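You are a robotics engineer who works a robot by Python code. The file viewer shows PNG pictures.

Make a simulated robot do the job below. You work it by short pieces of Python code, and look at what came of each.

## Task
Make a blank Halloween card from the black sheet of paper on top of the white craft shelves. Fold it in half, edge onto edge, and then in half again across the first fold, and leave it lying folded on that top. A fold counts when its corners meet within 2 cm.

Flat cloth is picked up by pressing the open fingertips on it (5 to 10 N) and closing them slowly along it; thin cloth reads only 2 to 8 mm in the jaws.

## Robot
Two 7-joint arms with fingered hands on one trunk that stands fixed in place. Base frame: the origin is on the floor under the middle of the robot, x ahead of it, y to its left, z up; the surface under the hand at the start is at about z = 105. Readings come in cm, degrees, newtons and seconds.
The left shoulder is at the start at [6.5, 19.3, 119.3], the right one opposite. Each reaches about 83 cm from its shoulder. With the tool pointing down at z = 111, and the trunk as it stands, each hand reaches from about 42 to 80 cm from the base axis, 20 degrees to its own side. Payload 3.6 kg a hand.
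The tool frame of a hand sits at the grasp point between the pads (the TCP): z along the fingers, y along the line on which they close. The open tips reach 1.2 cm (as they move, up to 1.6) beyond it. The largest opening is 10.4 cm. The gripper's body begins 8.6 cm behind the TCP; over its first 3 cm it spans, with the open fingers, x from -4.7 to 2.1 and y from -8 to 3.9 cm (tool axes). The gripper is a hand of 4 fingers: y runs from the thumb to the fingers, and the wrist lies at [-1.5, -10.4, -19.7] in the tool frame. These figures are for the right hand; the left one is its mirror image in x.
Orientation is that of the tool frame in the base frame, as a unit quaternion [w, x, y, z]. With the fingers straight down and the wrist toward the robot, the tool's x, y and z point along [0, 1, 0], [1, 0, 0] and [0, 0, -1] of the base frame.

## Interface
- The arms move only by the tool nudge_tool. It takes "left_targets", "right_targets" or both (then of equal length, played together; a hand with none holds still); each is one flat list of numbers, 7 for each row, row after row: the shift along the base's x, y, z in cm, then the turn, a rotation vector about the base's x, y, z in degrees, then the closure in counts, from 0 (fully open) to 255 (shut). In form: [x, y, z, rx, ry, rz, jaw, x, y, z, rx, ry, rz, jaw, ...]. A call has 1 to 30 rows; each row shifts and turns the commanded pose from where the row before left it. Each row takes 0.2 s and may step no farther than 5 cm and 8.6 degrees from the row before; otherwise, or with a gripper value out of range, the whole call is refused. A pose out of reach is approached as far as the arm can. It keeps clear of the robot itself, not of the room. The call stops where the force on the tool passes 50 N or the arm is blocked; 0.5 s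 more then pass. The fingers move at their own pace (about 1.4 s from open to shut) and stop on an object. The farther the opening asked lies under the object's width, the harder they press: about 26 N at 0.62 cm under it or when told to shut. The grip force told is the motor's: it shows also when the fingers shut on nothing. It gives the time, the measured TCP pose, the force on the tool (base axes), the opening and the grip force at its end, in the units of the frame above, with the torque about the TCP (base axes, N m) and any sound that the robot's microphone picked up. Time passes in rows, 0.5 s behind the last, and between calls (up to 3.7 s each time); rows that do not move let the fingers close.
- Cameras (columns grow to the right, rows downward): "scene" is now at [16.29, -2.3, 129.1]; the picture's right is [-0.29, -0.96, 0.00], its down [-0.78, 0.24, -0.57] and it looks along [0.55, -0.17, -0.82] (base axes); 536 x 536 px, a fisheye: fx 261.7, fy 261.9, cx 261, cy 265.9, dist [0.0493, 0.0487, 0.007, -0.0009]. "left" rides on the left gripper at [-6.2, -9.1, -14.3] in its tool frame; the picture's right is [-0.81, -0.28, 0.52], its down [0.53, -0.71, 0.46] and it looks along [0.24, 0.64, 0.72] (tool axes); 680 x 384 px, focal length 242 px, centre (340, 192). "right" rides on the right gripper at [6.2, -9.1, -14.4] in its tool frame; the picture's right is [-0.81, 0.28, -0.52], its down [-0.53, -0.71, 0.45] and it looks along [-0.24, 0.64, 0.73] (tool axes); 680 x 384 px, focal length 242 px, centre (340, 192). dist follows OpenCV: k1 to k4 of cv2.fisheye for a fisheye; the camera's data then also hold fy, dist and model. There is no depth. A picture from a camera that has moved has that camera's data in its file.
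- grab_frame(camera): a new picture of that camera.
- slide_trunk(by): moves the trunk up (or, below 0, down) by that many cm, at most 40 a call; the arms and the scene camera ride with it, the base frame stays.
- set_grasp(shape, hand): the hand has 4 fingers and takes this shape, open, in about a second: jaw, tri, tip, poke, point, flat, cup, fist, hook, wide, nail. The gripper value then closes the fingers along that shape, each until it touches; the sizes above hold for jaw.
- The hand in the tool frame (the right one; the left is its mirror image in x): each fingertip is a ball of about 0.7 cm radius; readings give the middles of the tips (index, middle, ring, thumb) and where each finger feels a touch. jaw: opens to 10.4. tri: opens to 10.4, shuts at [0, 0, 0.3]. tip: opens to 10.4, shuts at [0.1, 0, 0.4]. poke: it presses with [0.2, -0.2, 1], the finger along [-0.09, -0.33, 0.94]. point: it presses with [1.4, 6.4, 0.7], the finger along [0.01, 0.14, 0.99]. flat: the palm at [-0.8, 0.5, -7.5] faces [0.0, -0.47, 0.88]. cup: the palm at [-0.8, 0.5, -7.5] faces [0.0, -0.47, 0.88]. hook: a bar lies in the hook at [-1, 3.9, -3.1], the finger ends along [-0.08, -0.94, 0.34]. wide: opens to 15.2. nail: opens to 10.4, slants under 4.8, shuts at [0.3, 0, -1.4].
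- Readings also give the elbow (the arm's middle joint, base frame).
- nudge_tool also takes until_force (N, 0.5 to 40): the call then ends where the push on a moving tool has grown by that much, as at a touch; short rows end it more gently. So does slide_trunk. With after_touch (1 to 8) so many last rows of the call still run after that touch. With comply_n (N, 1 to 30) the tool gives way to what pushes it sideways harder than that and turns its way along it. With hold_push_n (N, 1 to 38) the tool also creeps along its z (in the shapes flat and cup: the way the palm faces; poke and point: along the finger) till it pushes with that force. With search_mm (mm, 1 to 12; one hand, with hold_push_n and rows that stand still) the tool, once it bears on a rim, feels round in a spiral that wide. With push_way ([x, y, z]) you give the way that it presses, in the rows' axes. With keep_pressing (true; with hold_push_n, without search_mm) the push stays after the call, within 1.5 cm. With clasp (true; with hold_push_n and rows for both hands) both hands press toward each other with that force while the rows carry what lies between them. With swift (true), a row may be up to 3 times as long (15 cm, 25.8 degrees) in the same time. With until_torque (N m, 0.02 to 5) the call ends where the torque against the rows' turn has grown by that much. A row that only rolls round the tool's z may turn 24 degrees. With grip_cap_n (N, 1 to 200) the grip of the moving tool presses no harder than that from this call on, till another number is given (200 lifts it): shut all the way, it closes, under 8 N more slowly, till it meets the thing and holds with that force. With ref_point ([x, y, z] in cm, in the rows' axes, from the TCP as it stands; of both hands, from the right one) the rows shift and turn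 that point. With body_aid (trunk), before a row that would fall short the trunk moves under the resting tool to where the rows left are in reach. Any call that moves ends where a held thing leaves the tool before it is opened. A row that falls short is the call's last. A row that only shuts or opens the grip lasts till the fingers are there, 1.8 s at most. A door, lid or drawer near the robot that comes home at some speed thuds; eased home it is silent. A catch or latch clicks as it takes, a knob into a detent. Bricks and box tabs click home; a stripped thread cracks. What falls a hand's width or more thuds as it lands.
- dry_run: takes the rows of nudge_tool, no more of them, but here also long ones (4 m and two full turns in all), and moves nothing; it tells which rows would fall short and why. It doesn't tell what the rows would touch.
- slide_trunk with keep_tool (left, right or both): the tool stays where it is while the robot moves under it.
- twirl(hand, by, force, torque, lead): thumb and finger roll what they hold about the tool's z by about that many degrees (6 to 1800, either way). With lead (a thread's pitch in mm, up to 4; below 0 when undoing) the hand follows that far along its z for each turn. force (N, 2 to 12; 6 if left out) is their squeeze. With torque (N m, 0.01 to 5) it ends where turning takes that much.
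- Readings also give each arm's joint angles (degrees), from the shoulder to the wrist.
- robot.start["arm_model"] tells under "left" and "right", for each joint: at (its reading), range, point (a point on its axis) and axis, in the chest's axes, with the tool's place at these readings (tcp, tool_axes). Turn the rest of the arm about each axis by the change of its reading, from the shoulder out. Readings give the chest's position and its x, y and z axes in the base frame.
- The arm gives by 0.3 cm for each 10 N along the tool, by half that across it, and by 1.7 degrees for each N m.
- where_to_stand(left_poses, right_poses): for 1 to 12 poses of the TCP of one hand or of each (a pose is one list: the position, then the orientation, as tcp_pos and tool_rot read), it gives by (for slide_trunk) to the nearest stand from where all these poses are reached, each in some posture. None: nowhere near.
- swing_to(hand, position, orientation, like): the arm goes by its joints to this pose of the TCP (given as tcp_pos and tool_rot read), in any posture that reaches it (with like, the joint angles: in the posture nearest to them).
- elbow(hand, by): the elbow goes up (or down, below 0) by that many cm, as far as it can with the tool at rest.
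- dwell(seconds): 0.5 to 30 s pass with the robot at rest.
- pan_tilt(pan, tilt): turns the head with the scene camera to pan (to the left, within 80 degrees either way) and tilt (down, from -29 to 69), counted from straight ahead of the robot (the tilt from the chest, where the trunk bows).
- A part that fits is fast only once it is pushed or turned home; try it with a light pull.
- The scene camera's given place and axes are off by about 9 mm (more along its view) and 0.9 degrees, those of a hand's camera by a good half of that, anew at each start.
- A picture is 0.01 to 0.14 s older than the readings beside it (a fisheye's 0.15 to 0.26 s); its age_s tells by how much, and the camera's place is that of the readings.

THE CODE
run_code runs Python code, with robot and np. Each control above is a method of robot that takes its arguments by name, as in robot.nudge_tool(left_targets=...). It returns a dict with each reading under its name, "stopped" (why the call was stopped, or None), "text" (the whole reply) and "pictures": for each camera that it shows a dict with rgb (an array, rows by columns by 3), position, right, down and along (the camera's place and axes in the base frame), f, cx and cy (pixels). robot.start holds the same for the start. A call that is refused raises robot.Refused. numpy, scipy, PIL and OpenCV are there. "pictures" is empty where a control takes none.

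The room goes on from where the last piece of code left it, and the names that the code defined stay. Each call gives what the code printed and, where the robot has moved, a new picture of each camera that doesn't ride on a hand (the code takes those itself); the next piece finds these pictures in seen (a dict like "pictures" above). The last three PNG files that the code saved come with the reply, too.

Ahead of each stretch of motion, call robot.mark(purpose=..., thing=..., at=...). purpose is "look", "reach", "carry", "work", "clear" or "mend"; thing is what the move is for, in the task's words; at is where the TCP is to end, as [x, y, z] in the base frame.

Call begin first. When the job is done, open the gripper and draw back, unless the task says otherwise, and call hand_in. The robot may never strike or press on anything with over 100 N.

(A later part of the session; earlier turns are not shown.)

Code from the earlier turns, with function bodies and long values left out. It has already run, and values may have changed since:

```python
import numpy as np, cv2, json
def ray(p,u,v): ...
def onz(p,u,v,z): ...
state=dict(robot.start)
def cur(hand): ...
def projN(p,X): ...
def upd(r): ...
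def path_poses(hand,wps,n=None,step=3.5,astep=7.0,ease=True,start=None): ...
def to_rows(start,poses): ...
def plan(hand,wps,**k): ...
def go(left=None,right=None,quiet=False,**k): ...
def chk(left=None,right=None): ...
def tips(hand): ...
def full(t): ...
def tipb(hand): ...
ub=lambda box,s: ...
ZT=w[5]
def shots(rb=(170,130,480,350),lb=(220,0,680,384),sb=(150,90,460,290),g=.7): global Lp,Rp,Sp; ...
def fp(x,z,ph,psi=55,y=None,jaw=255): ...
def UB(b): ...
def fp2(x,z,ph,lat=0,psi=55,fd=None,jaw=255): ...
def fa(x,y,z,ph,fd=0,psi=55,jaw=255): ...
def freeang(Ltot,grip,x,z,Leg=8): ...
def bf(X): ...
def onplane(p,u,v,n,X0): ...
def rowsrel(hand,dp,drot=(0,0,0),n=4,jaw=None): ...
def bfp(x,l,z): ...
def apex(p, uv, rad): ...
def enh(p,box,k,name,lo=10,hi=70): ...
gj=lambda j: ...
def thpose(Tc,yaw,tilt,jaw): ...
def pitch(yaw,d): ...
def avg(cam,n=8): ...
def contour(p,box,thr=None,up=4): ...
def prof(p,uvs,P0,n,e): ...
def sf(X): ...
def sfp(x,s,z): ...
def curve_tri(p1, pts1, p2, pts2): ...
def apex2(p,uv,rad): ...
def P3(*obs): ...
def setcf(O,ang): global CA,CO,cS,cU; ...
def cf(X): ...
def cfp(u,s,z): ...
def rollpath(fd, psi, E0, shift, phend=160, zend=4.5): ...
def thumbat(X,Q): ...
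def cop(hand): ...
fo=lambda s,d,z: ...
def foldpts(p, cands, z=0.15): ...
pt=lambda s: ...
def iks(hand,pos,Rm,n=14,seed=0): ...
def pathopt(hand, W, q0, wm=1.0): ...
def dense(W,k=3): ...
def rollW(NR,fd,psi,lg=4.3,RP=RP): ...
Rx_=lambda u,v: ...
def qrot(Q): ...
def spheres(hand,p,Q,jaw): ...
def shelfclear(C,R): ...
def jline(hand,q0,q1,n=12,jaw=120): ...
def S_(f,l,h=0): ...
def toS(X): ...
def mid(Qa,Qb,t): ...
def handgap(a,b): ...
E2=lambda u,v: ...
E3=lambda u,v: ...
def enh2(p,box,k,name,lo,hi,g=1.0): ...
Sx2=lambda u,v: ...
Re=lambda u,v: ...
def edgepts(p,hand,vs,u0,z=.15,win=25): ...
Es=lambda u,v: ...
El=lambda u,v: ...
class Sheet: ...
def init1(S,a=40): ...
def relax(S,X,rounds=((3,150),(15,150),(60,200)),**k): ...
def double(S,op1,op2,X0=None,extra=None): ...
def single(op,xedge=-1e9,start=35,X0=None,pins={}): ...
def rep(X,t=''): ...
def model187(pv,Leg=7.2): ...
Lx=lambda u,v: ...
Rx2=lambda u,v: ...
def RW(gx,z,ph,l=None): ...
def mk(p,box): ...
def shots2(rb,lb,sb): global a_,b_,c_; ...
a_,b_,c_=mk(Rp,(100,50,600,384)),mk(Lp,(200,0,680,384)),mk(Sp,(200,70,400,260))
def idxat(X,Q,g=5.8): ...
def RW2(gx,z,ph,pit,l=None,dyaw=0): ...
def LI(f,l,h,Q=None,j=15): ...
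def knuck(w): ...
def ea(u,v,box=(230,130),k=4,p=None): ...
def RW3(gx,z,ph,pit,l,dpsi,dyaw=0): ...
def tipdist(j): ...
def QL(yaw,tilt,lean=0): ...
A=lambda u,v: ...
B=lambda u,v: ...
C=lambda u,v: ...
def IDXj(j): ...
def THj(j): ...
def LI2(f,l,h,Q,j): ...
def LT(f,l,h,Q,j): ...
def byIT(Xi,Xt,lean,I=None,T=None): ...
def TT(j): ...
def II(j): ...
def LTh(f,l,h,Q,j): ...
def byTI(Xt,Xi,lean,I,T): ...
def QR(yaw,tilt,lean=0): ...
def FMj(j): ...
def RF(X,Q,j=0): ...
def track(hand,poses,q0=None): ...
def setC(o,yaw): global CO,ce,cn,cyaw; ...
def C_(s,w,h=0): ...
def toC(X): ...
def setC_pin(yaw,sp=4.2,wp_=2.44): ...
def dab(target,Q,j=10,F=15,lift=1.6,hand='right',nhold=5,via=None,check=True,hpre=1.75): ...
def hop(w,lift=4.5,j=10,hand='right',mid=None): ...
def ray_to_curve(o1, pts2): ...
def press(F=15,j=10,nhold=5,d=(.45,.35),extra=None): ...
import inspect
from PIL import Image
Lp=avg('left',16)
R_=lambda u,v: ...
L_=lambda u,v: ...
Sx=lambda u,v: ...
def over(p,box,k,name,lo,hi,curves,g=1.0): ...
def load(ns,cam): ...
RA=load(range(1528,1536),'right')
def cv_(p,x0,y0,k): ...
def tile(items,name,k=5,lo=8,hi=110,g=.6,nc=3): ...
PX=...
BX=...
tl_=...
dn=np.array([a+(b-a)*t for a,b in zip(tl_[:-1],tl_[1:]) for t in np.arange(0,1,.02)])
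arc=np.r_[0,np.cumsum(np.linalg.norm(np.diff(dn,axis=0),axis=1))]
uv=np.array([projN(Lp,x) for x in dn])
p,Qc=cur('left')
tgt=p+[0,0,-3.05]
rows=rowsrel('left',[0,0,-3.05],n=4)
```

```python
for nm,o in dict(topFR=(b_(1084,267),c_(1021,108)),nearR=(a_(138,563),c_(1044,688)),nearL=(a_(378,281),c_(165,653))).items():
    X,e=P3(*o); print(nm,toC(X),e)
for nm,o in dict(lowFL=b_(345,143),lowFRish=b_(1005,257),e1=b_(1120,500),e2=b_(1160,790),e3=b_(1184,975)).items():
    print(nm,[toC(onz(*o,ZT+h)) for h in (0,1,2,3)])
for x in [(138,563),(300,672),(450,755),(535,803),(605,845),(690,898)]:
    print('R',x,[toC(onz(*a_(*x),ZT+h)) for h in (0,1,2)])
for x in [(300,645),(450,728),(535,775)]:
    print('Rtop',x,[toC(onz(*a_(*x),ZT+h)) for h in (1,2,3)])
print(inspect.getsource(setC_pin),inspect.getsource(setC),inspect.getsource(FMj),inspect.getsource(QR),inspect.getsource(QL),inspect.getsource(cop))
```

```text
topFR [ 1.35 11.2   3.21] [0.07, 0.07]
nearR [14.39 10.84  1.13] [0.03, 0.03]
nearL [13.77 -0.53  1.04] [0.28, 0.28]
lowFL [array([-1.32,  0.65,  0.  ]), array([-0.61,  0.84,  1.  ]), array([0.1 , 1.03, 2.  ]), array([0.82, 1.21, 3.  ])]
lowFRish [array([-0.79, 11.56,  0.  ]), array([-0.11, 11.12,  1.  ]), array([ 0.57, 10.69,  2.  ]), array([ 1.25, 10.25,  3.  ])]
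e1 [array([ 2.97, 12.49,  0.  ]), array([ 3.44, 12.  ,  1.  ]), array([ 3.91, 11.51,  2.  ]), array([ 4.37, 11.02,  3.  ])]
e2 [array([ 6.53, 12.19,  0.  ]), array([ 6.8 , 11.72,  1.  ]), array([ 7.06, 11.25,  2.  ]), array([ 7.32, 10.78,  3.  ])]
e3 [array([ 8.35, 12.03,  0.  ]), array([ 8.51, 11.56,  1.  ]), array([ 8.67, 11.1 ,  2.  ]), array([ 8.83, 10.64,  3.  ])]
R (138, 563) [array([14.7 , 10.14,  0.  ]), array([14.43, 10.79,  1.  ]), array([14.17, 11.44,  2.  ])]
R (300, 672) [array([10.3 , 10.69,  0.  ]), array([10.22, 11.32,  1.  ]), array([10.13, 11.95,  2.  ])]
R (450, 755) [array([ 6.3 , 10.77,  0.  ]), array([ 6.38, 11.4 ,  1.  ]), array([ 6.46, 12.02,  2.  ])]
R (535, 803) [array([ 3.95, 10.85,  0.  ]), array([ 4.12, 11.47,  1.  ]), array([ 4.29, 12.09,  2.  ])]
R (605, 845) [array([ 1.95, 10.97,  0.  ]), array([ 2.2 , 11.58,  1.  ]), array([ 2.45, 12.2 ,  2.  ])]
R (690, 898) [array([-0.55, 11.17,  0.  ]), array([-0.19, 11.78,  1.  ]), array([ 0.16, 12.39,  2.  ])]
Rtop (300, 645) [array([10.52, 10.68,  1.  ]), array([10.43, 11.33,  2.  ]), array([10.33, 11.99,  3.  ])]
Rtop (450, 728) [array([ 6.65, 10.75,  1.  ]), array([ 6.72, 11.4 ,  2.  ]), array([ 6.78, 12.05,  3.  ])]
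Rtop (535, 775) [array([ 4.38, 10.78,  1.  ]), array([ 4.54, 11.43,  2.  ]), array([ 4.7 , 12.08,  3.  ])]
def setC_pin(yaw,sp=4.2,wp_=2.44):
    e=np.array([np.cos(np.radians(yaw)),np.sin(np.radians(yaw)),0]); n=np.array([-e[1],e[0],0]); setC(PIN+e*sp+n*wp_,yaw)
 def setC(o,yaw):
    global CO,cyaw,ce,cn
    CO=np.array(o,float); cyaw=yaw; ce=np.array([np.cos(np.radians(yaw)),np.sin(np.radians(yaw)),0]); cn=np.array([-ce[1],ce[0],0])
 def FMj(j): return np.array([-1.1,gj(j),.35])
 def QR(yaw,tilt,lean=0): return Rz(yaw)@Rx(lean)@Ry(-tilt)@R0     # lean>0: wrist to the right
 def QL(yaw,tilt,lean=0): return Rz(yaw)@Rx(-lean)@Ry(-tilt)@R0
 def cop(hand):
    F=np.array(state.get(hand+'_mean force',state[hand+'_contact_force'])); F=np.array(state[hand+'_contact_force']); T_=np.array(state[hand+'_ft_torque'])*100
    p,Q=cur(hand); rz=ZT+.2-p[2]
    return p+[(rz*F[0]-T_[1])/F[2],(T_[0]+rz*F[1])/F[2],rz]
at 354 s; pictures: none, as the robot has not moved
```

```python
FT=np.array(state['right_fingertips']); print(FT)
FT0=np.array([[.57,5.72,.29],[-1.09,5.66,.42],[-2.7,5.72,0.01],[0,-5.8,.22]])
for lean in (-8,-6,-4,0,6,12,14):
    Q=QR(67,-6,lean); w=RF(C_(1.3,11.3,1.2),Q,10)
    print(lean,[toC(w[0]+Q@x) for x in FT0])
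for lean in (-5,13):
    Q=QR(67,-6,lean); w=RF(C_(1.3,11.3,1.2),Q,10); w0=RF(C_(1.6,11.1,4.6),Q,10)
    rows=plan('right',[w0,w],step=1.8); print(lean,len(rows),full(chk(right=rows)),handgap((*cur('left'),158),w)[0],shelfclear(*spheres('right',w[0],w[1],10)) if 0 else '')
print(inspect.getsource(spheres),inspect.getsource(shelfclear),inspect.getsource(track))
```

```text
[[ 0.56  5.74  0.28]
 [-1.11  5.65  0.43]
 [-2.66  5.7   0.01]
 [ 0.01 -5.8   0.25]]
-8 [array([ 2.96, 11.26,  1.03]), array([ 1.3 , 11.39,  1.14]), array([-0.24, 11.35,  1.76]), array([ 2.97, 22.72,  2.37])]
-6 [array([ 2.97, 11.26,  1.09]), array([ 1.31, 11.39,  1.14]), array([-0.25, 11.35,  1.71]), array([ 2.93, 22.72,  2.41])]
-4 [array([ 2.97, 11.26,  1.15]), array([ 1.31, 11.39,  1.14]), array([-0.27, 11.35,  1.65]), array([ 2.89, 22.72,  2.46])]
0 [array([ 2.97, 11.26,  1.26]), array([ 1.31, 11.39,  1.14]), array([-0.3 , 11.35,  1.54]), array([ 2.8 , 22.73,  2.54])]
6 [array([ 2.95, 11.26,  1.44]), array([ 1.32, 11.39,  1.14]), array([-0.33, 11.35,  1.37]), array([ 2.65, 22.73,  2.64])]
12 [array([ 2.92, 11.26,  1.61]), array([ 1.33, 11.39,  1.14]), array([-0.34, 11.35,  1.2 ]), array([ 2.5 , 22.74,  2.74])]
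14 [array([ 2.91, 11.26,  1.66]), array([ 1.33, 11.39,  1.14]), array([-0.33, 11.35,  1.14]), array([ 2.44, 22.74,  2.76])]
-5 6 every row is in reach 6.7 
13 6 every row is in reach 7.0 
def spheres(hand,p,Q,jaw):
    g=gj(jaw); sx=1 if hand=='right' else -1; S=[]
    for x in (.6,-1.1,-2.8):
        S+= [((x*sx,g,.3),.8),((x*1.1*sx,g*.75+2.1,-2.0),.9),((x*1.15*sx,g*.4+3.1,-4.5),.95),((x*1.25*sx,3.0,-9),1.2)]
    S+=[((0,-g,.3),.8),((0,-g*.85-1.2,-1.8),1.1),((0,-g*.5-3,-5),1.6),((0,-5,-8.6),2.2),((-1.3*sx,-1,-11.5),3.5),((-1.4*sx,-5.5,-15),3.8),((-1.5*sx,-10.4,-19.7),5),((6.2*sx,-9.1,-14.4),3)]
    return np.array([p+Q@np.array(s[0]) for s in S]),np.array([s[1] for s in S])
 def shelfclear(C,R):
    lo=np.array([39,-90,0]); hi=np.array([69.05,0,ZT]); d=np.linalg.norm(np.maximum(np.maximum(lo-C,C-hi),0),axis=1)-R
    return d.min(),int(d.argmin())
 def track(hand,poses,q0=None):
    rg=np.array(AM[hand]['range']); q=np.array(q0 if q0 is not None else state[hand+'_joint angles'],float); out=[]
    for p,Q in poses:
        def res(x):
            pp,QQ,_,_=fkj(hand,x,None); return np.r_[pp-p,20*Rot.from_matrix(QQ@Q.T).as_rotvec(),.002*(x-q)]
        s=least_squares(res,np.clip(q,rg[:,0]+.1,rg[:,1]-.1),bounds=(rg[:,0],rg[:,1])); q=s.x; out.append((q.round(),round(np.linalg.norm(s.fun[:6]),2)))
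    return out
at 354 s; pictures: scene
```

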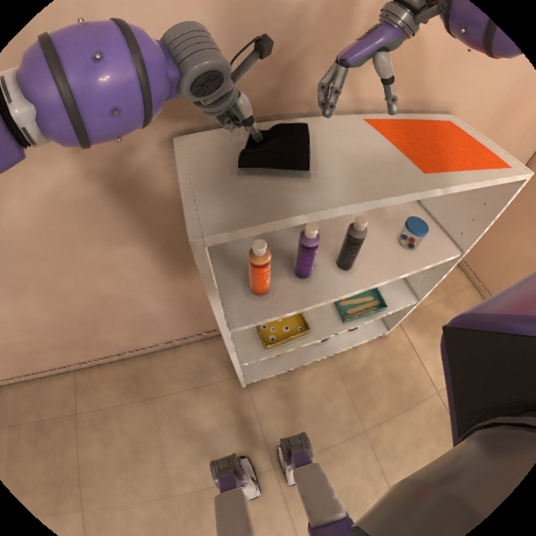

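```python
QD=QR(67,-6.5,-4.5)
w0=RF(C_(1.8,11.05,4.7),QD,10); w=RF(C_(1.45,11.25,1.7),QD,10)
rows=plan('right',[w0,w],step=1.8); print(len(rows),full(chk(right=rows)))
robot.mark(purpose='work',thing='black sheet of paper',at=list(w[0]-[0,0,.5]))
go(right=rows,quiet=True)
press(34,nhold=8,d=(.5,.45,.3))
print(state['right_touch'],toC(cop('right')),state['right_fingertips'])
shots2((230,30,430,230),(270,190,540,384),(225,115,335,185))
```

```text
6 every row is in reach
358.2 None [-5.49, -6.52, 32.54] [2.25, 1.41, 5.83] [array([ 3.17, 11.31,  1.02]), array([ 1.49, 11.29,  1.18]), array([-0.01, 11.46,  1.62]), array([ 3.19, 22.83,  1.67])]
[None, [-0.71, 5.98, 1.12], None, None] [ 2.34 11.08  0.2 ] [[0.57, 5.73, 0.31], [-1.12, 5.82, 0.3], [-2.66, 5.7, 0.01], [0.01, -5.8, 0.25]]
at 358 s; pictures: scene, r.png, l.png, s.png
```

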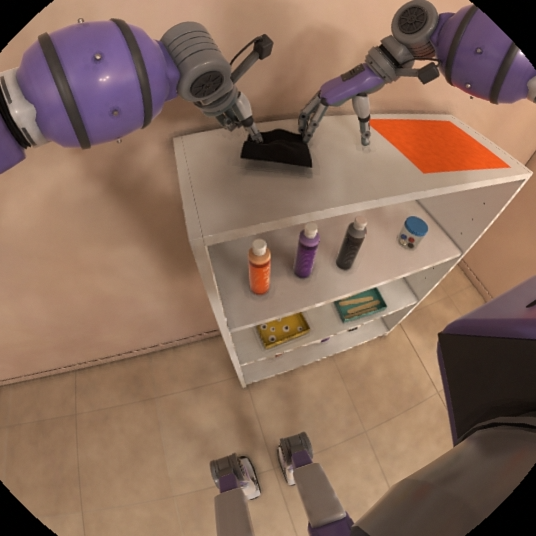

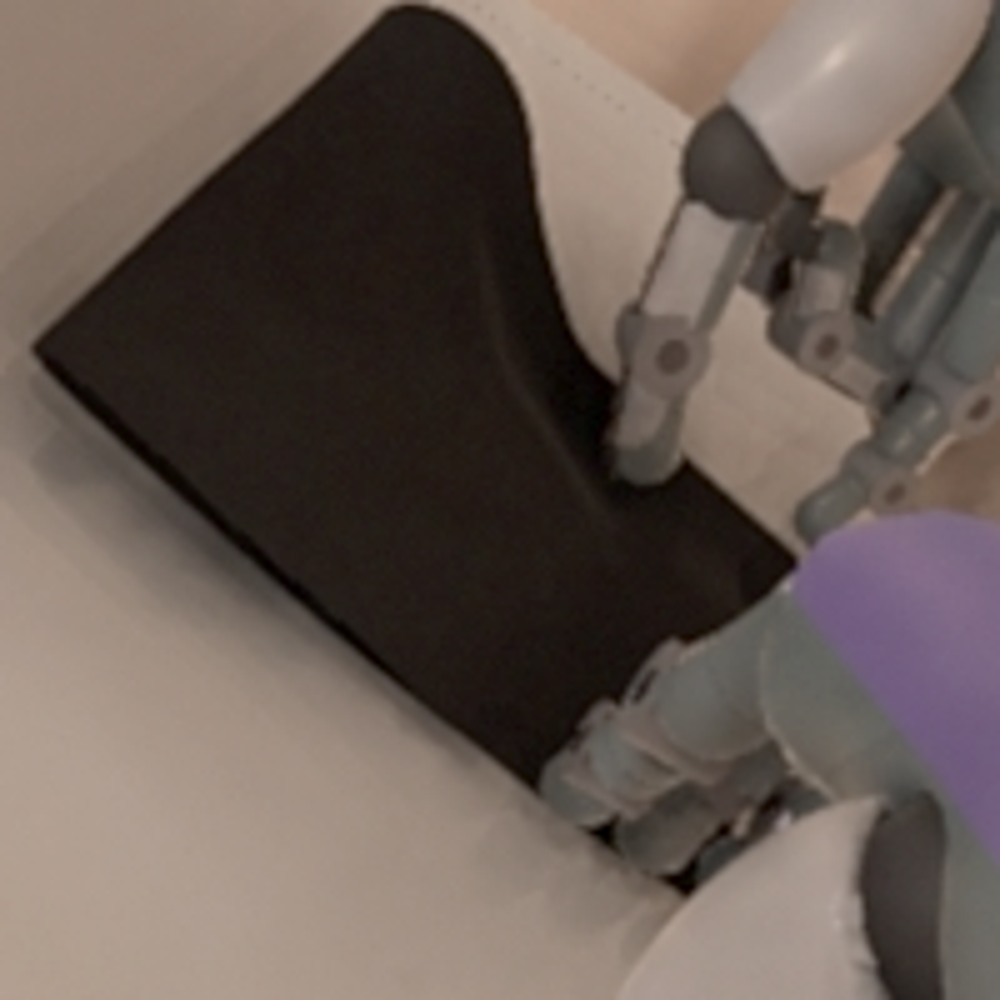

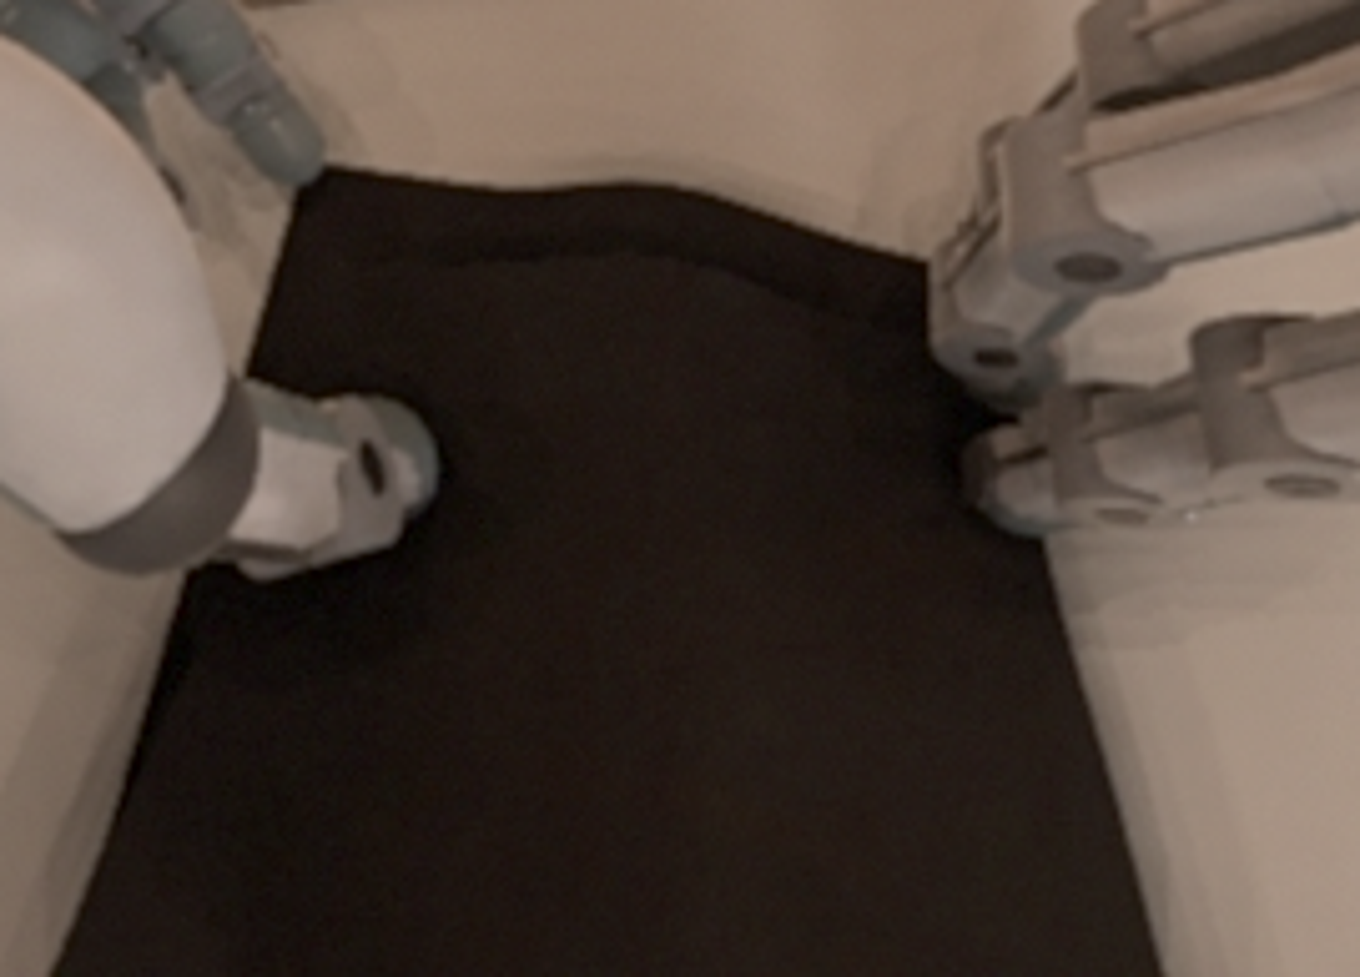

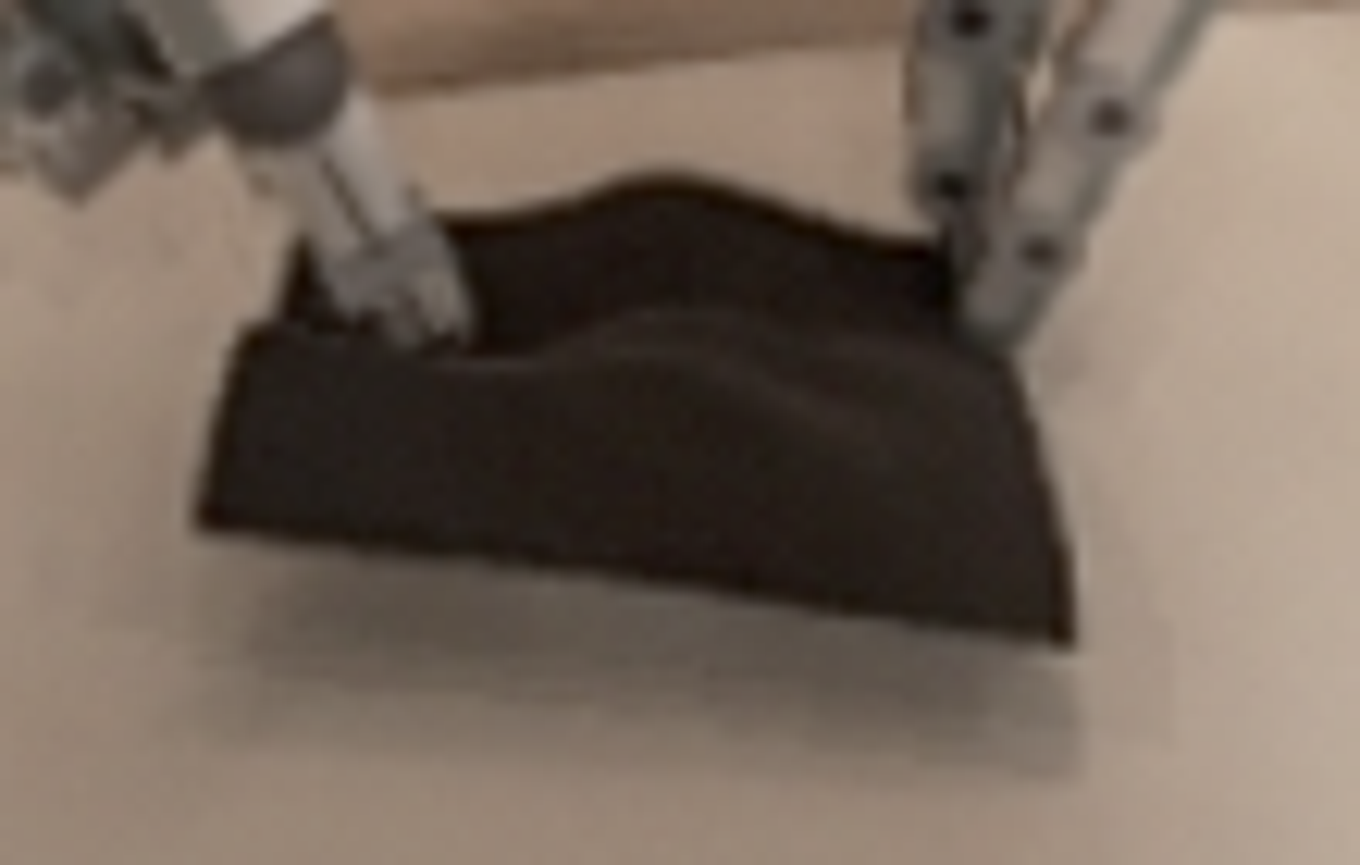

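```python
r=upd(robot.dwell(seconds=8)); print(r['time'],state['right_mean force'],state['left_mean force'],state['right_touch'])
def liftR(dz=4.0,dxy=(0,0,0),step=1.8):
    p,Qc=cur('right'); Fz=max(0,state['right_contact_force'][2])
    st,ps=path_poses('right',[(p+[0,0,dz]+np.array(dxy),Qc,10)],step=step); return to_rows((p-[0,0,.03*Fz],Qc),ps)
rows=liftR(4.0)
robot.mark(purpose='work',thing='black sheet of paper',at=list(cur('right')[0]+[0,0,4]))
go(right=rows)
print([toC(x) for x in tips('right')])
shots2((230,30,430,230),(270,190,540,384),(225,115,335,185))
```

```text
366.2 [-3.69, -3.94, 32.79] [0.1, 2.54, 5.99] [[0.92, 5.63, 1.05], None, None, None]
t 367.6 stopped None
  right [55.56, -29.61, 109.32] [0.027, 0.202, 0.977, -0.064] F [-0.4, 0.4, 0.0] gap 9.52 0.1 q [-32.2, 124.3, 62.9, 77.9, 127.5, -70.2, -52.6]
   > right joints allow a turn about the tool's z of: [160.0, -50.0]
[array([ 3.22, 11.27,  3.58]), array([ 1.4 , 11.29,  3.56]), array([-0.05, 11.3 ,  4.1 ]), array([ 3.11, 22.64,  4.96])]
at 368 s; pictures: scene, r.png, l.png, s.png
```

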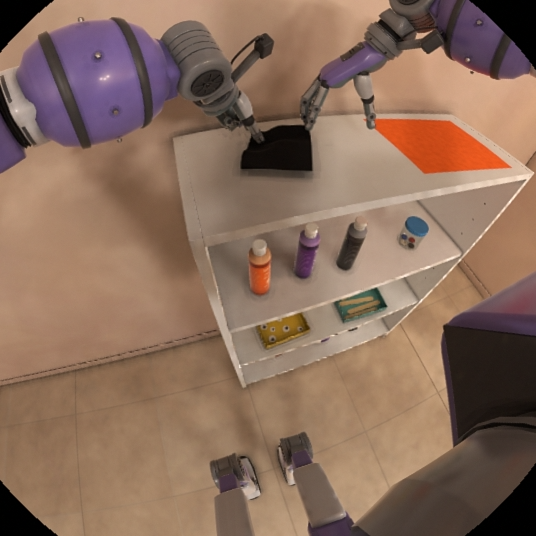

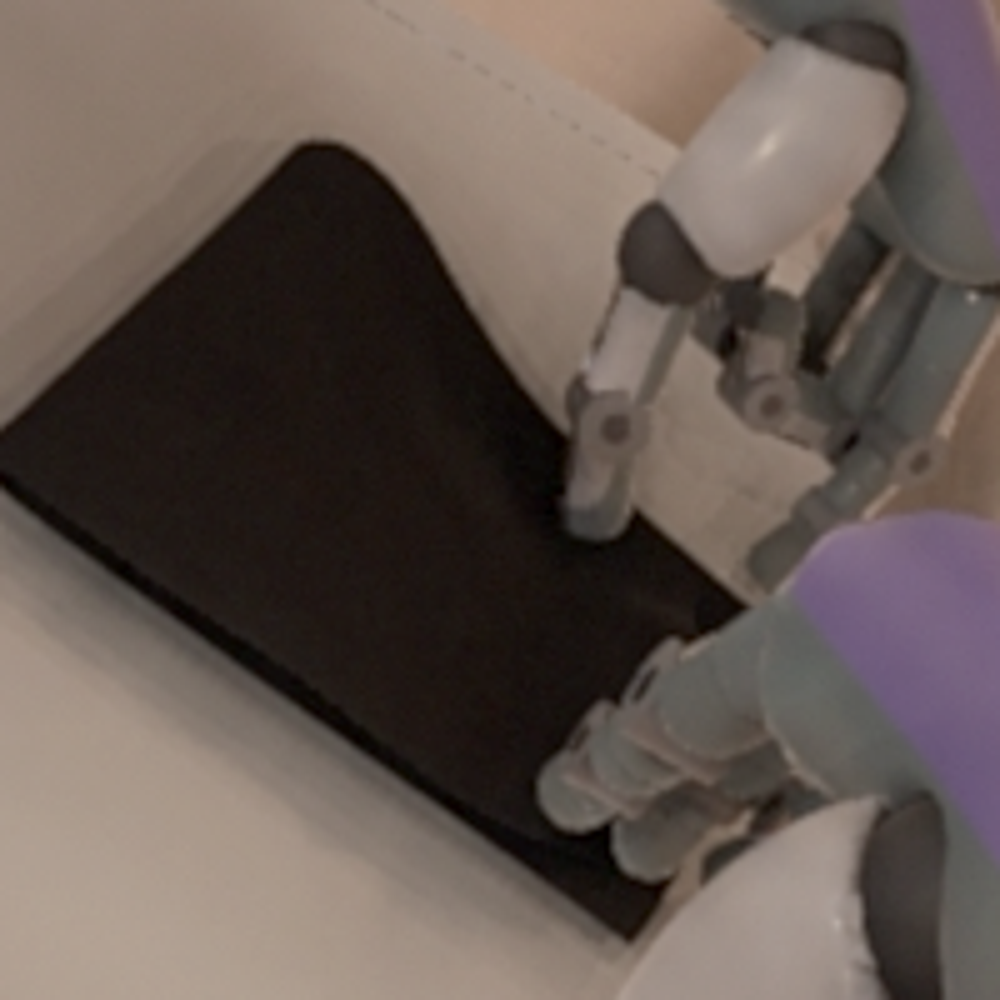

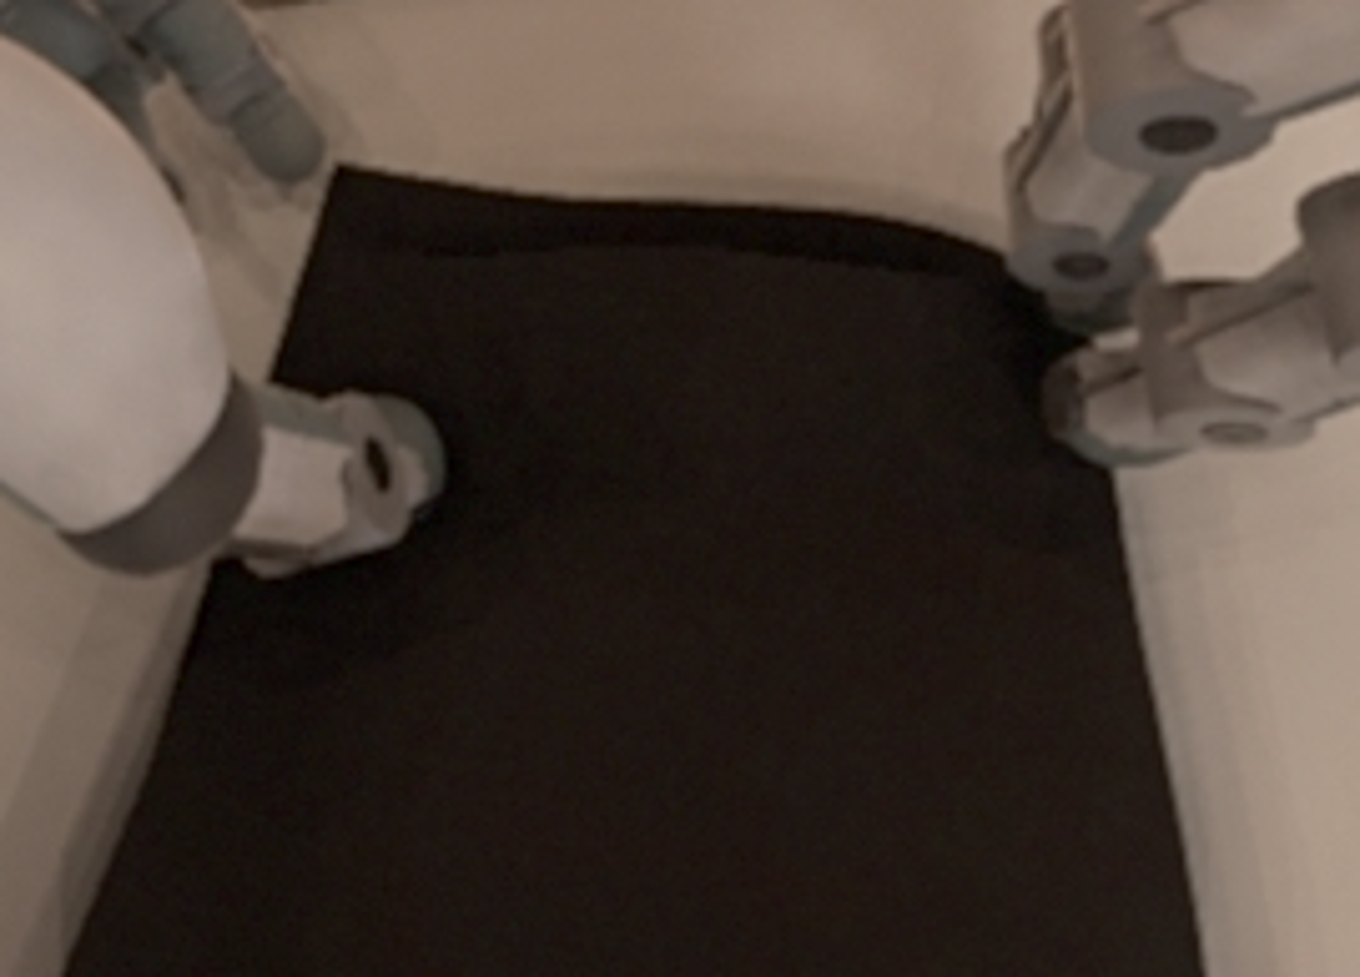

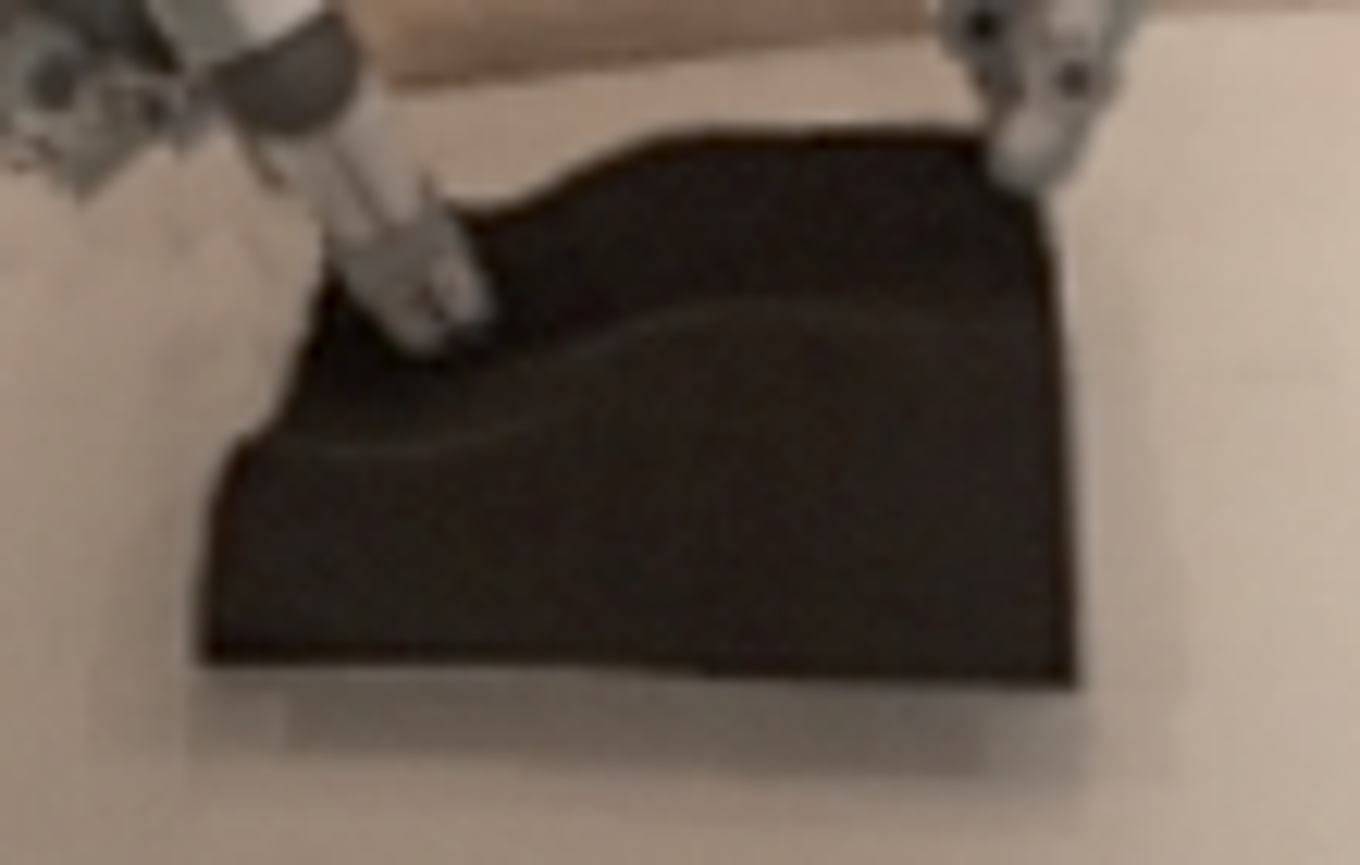

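```python
Sp=avg('scene',16);Lp=avg('left',16);Rp=avg('right',16)
enh2(Rp,(210,45,400,235),6,'r.png',8,60,.6)
enh2(Lp,(310,205,520,384),6,'l.png',2,40,.8)
enh2(Sp,(232,115,327,180),14,'s.png',5,70,.8)
```

```text
at 368 s; pictures: r.png, l.png, s.png
```

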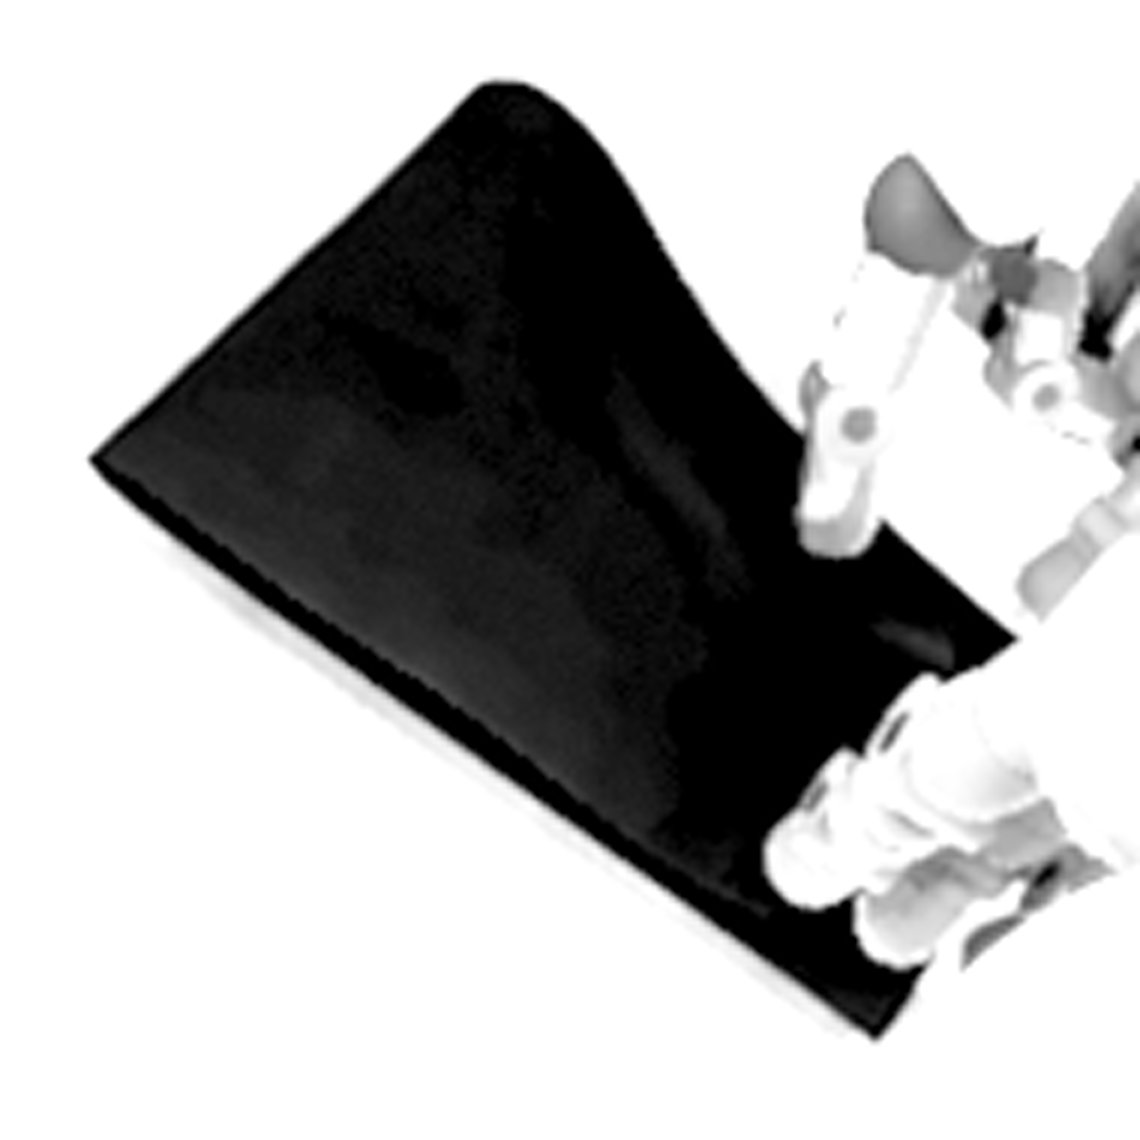

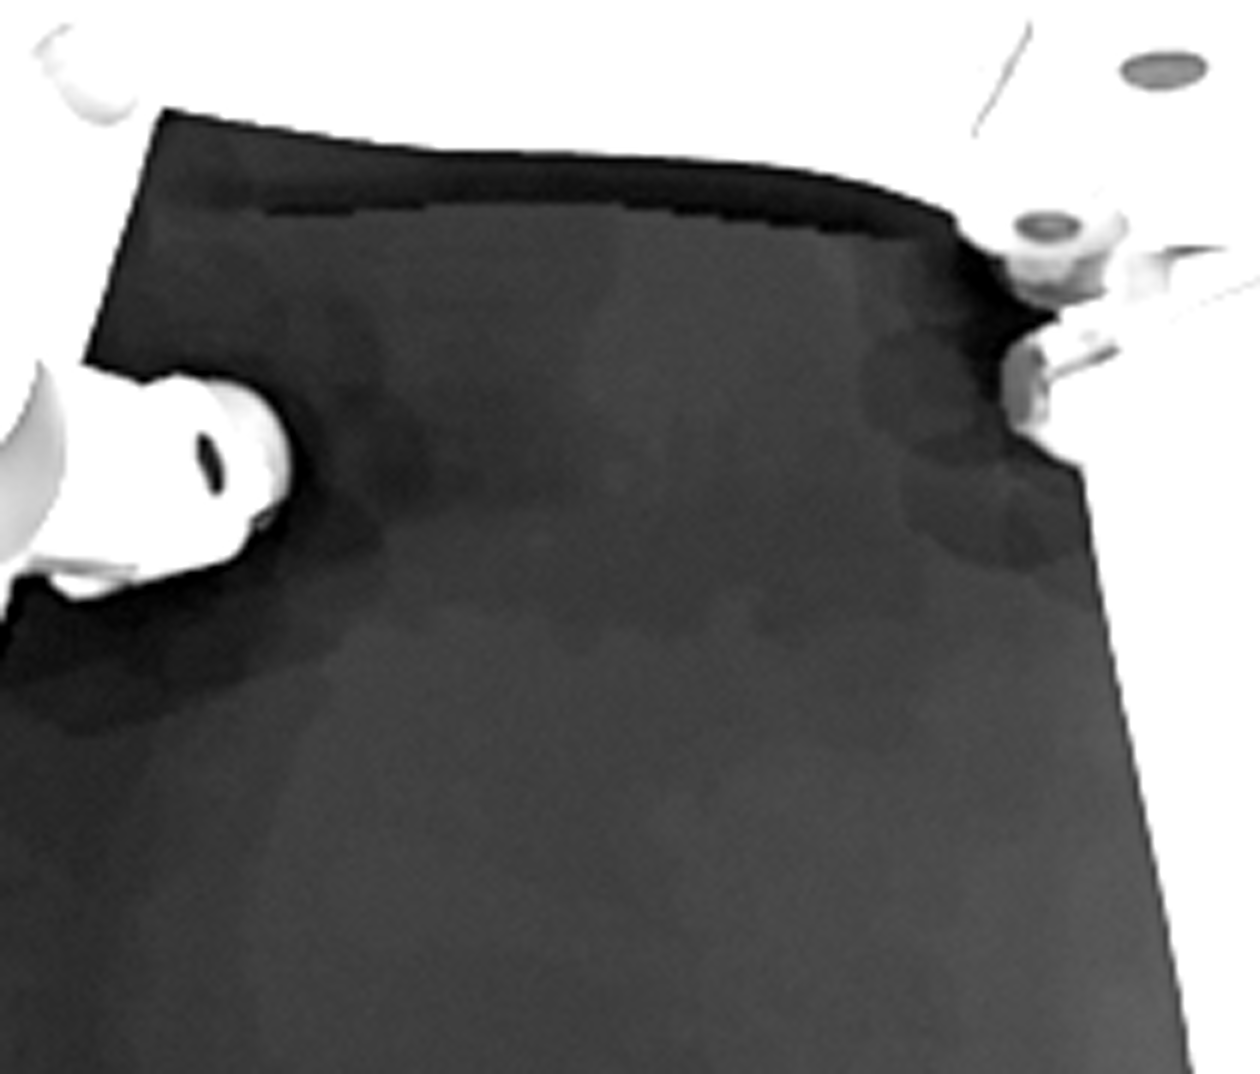

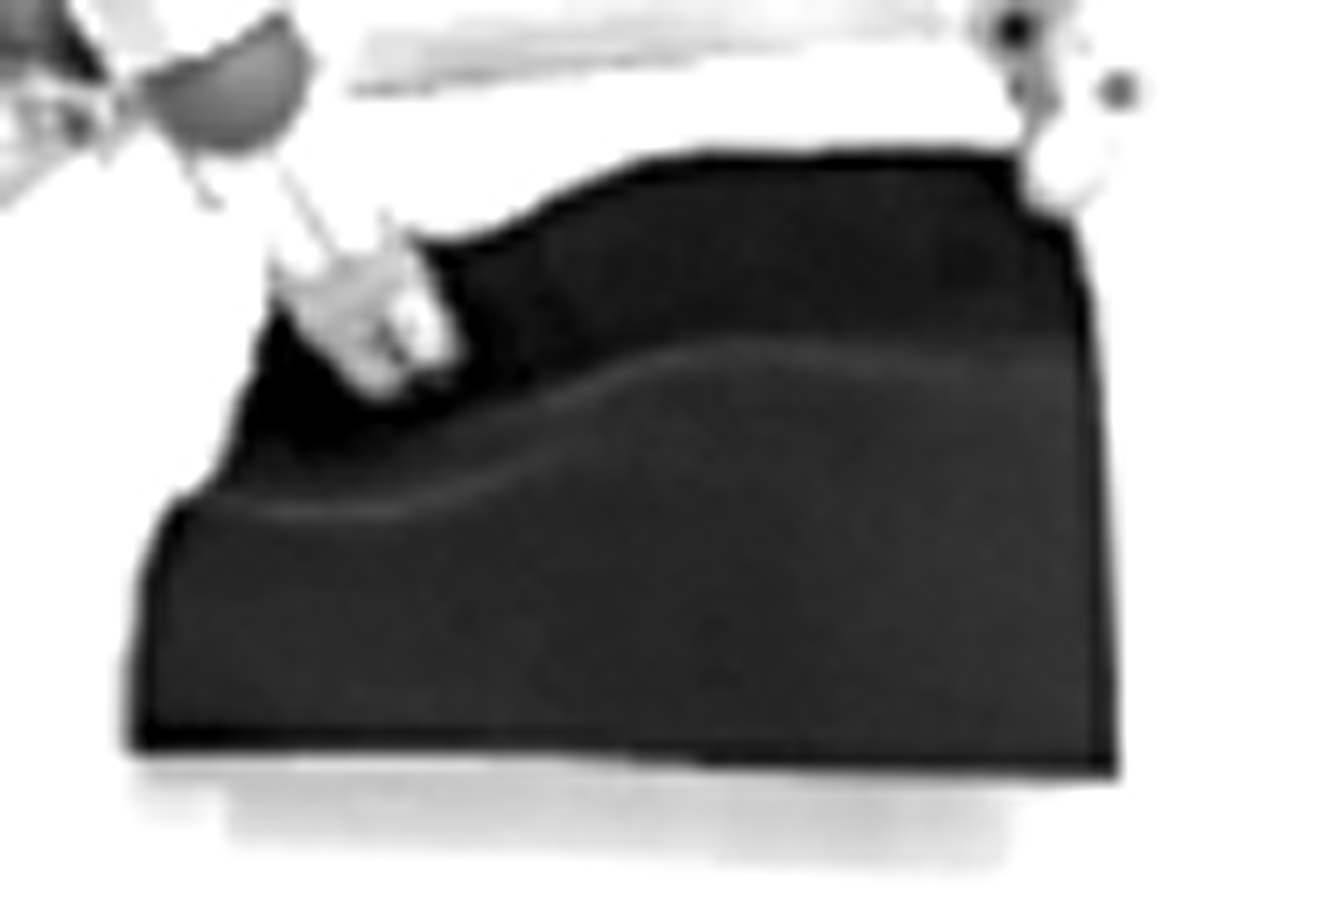

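```python
rB,lB,sB=cv_(Rp,210,45,6),cv_(Lp,310,205,6),cv_(Sp,232,115,14)
X,e=P3(rB(90,459),sB(1120,780)); print('nearR',toC(X),e)
X,e=P3(rB(480,85),sB(126,752)); print('nearL',toC(X),e)
print('lowFR',[toC(onz(*rB(877,1041),ZT+h)) for h in (0,.5,1,1.5,2)])
print('L end',[toC(onz(*lB(955,215),ZT+h)) for h in (0,.5,1,1.5,2)])
print('lowFL',[toC(onz(*lB(163,108),ZT+h)) for h in (0,.5,1)])
topR=[rB(*x) for x in [(110,452),(200,520),(300,592),(400,660),(500,735),(600,810),(690,870),(770,915),(850,945)]]
for x in [(1082,470),(1100,590),(1130,770),(1160,930),(1192,1073)]:
    X,d=ray_to_curve(lB(*x),topR); print('top right edge',toC(X),d)
for x in [(130,505),(200,560),(300,632),(400,700),(500,770),(600,843),(700,915),(800,988)]:
    print('low right',[toC(onz(*rB(*x),ZT+h)) for h in (.5,1,1.5)])
for x in [(480,85),(500,78),(540,90),(580,120),(615,165),(660,245),(720,340),(800,430),(885,522),(1015,640)]:
    o,d=ray(*rB(*x)); oc,dc=toC(o),toC(o+d*100)-toC(o)
    print(x,[ (oc+dc*(w-oc[1])/dc[1]).round(1) for w in (-.3,.6)])
```

```text
nearR [14.5  11.23  1.22] [0.03, 0.03]
nearL [14.03 -0.07  1.1 ] [0.32, 0.32]
lowFR [array([-0.75, 11.38,  0.  ]), array([-0.47, 11.69,  0.5 ]), array([-0.19, 12.01,  1.  ]), array([ 0.09, 12.32,  1.5 ]), array([ 0.37, 12.64,  2.  ])]
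L end [array([-0.77, 11.64,  0.  ]), array([-0.42, 11.43,  0.5 ]), array([-0.08, 11.21,  1.  ]), array([ 0.26, 10.99,  1.5 ]), array([ 0.6 , 10.77,  2.  ])]
lowFL [array([-0.77,  0.74,  0.  ]), array([-0.43,  0.84,  0.5 ]), array([-0.09,  0.93,  1.  ])]
top right edge [ 3.47 11.68  1.78] 0.05
top right edge [ 4.67 11.67  1.64] 0.02
top right edge [ 6.31 11.61  1.58] 0.0
top right edge [ 7.61 11.55  1.62] 0.02
top right edge [ 8.63 11.53  1.68] 0.04
low right [array([13.89, 11.04,  0.5 ]), array([13.8 , 11.38,  1.  ]), array([13.71, 11.71,  1.5 ])]
low right [array([12.71, 11.17,  0.5 ]), array([12.65, 11.49,  1.  ]), array([12.6 , 11.82,  1.5 ])]
low right [array([11.03, 11.25,  0.5 ]), array([11.01, 11.57,  1.  ]), array([11. , 11.9,  1.5])]
low right [array([ 9.29, 11.27,  0.5 ]), array([ 9.32, 11.6 ,  1.  ]), array([ 9.35, 11.92,  1.5 ])]
low right [array([ 7.45, 11.33,  0.5 ]), array([ 7.53, 11.65,  1.  ]), array([ 7.6 , 11.98,  1.5 ])]
low right [array([ 5.49, 11.44,  0.5 ]), array([ 5.62, 11.76,  1.  ]), array([ 5.74, 12.08,  1.5 ])]
low right [array([ 3.43, 11.53,  0.5 ]), array([ 3.61, 11.85,  1.  ]), array([ 3.79, 12.17,  1.5 ])]
low right [array([ 1.26, 11.65,  0.5 ]), array([ 1.5 , 11.97,  1.  ]), array([ 1.73, 12.28,  1.5 ])]
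(480, 85) [array([13.9, -0.3,  1.3]), array([13.8,  0.6,  2. ])]
(500, 78) [array([13.7, -0.3,  1.7]), array([13.6,  0.6,  2.4])]
(540, 90) [array([13. , -0.3,  2.1]), array([12.9,  0.6,  2.7])]
(580, 120) [array([12.2, -0.3,  2.1]), array([12.1,  0.6,  2.8])]
(615, 165) [array([11.2, -0.3,  1.9]), array([11.2,  0.6,  2.5])]
(660, 245) [array([ 9.8, -0.3,  1.1]), array([9.8, 0.6, 1.8])]
(720, 340) [array([ 7.8, -0.3,  0.3]), array([7.9, 0.6, 1. ])]
(800, 430) [array([ 5.4, -0.3, -0.2]), array([5.5, 0.6, 0.6])]
(885, 522) [array([ 2.6, -0.3, -0.7]), array([2.9, 0.6, 0.1])]
(1015, 640) [array([-1.5, -0.3, -0.9]), array([-1.1,  0.6, -0.2])]
at 368 s; pictures: none, as the robot has not moved
```

```python
tl=[lB(*x) for x in [(160,205),(265,212),(350,212),(430,205),(560,200),(640,205),(720,215),(800,226),(900,238),(1000,255)]]
ll=[lB(*x) for x in [(163,108),(300,133),(440,150),(600,153),(750,162),(850,178),(955,215),(1000,240)]]
for x in [(460,243),(520,215),(580,180),(650,155),(720,150),(850,150),(950,148),(1015,155)]:
    X,d=ray_to_curve(sB(*x),tl); X2,d2=ray_to_curve(sB(*x),ll); print(x,toC(X),d,toC(X2),d2)
for x in [(1090,300),(1100,450),(1110,600)]:
    X,d=ray_to_curve(sB(*x),topR); print('S-R',toC(X),d)
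print(state['right_touch'])
enh2(Rp,(300,150,400,235),12,'r.png',8,24,1)
```

```text
(460, 243) [1.19 3.27 0.98] 0.12 [-0.56  3.19  0.14] 0.11
(520, 215) [1.3  4.09 1.48] 0.09 [-0.15  4.05  0.8 ] 0.11
(580, 180) [1.48 4.9  2.12] 0.13 [0.35 4.89 1.6 ] 0.16
(650, 155) [1.56 5.83 2.56] 0.11 [0.58 5.84 2.12] 0.02
(720, 150) [1.53 6.77 2.66] 0.17 [0.51 6.8  2.2 ] 0.07
(850, 150) [1.56 8.51 2.76] 0.16 [0.4  8.58 2.24] 0.06
(950, 148) [1.64 9.83 2.9 ] 0.18 [0.78 9.91 2.52] 0.08
(1015, 155) [ 1.6  10.72  2.84] 0.15 [ 1.2  10.76  2.66] 0.09
S-R [ 3.65 11.68  1.74] 0.07
S-R [ 7.49 11.51  1.56] 0.07
S-R [11.09 11.34  1.52] 0.06
[[0.92, 5.63, 1.05], None, None, None]
at 368 s; pictures: r.png
```

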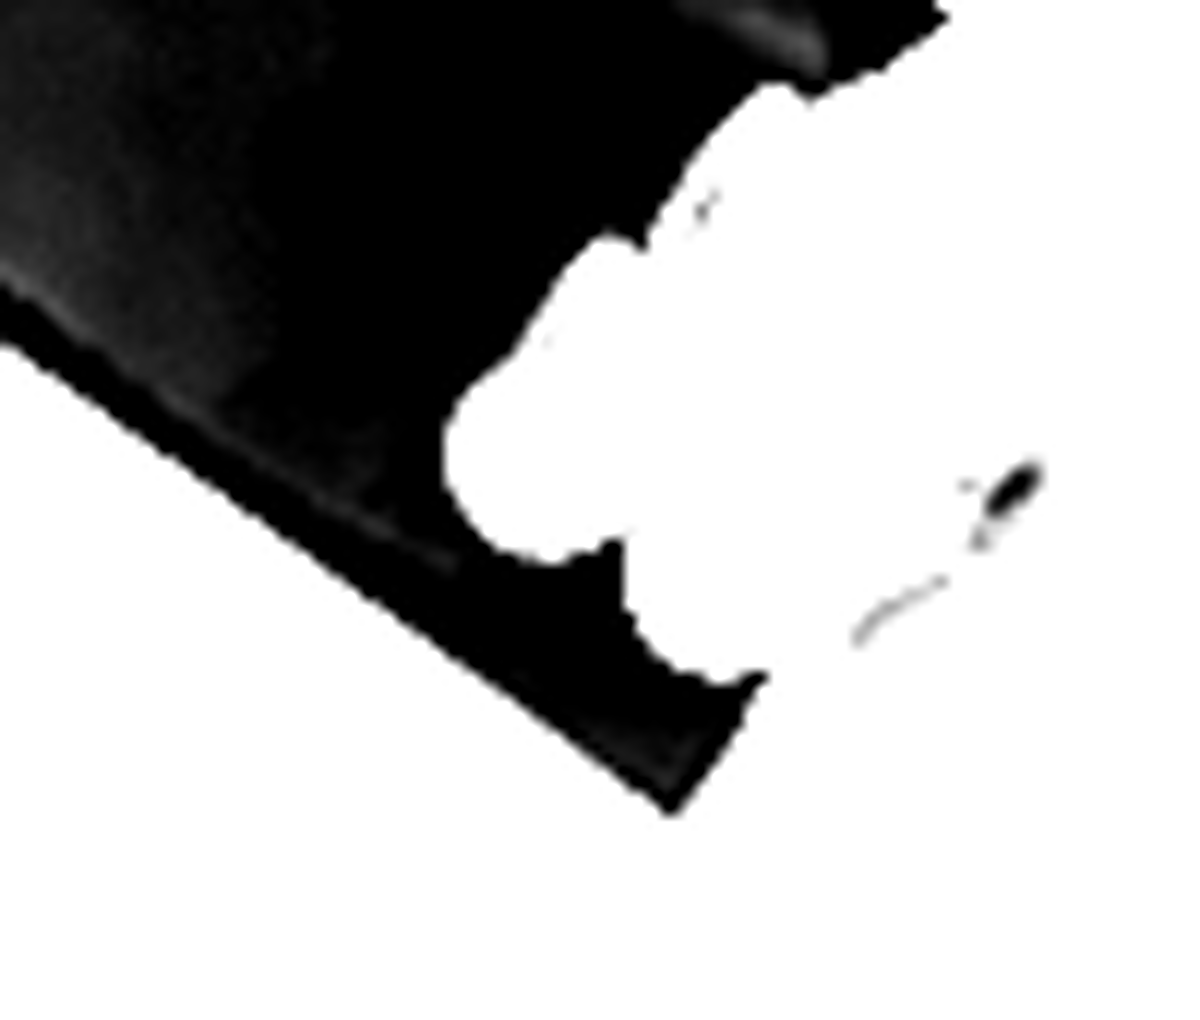

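```python
R351=load(range(1580,1596),'right')
its=[(Rp,(218,100,288,170)),(R351,(250,115,320,185)),(RA,(246,105,316,175)),(PX[1481],(315,160,385,230)),(PX[1492],(322,150,392,220)),(load([1499],'right'),(280,130,350,200))]
tile(its,'r.png',k=7,lo=12,hi=30,g=1)
tile(its,'re.png',k=7,lo=10,hi=170,g=.8)
```

```text
at 368 s; pictures: r.png, re.png
```

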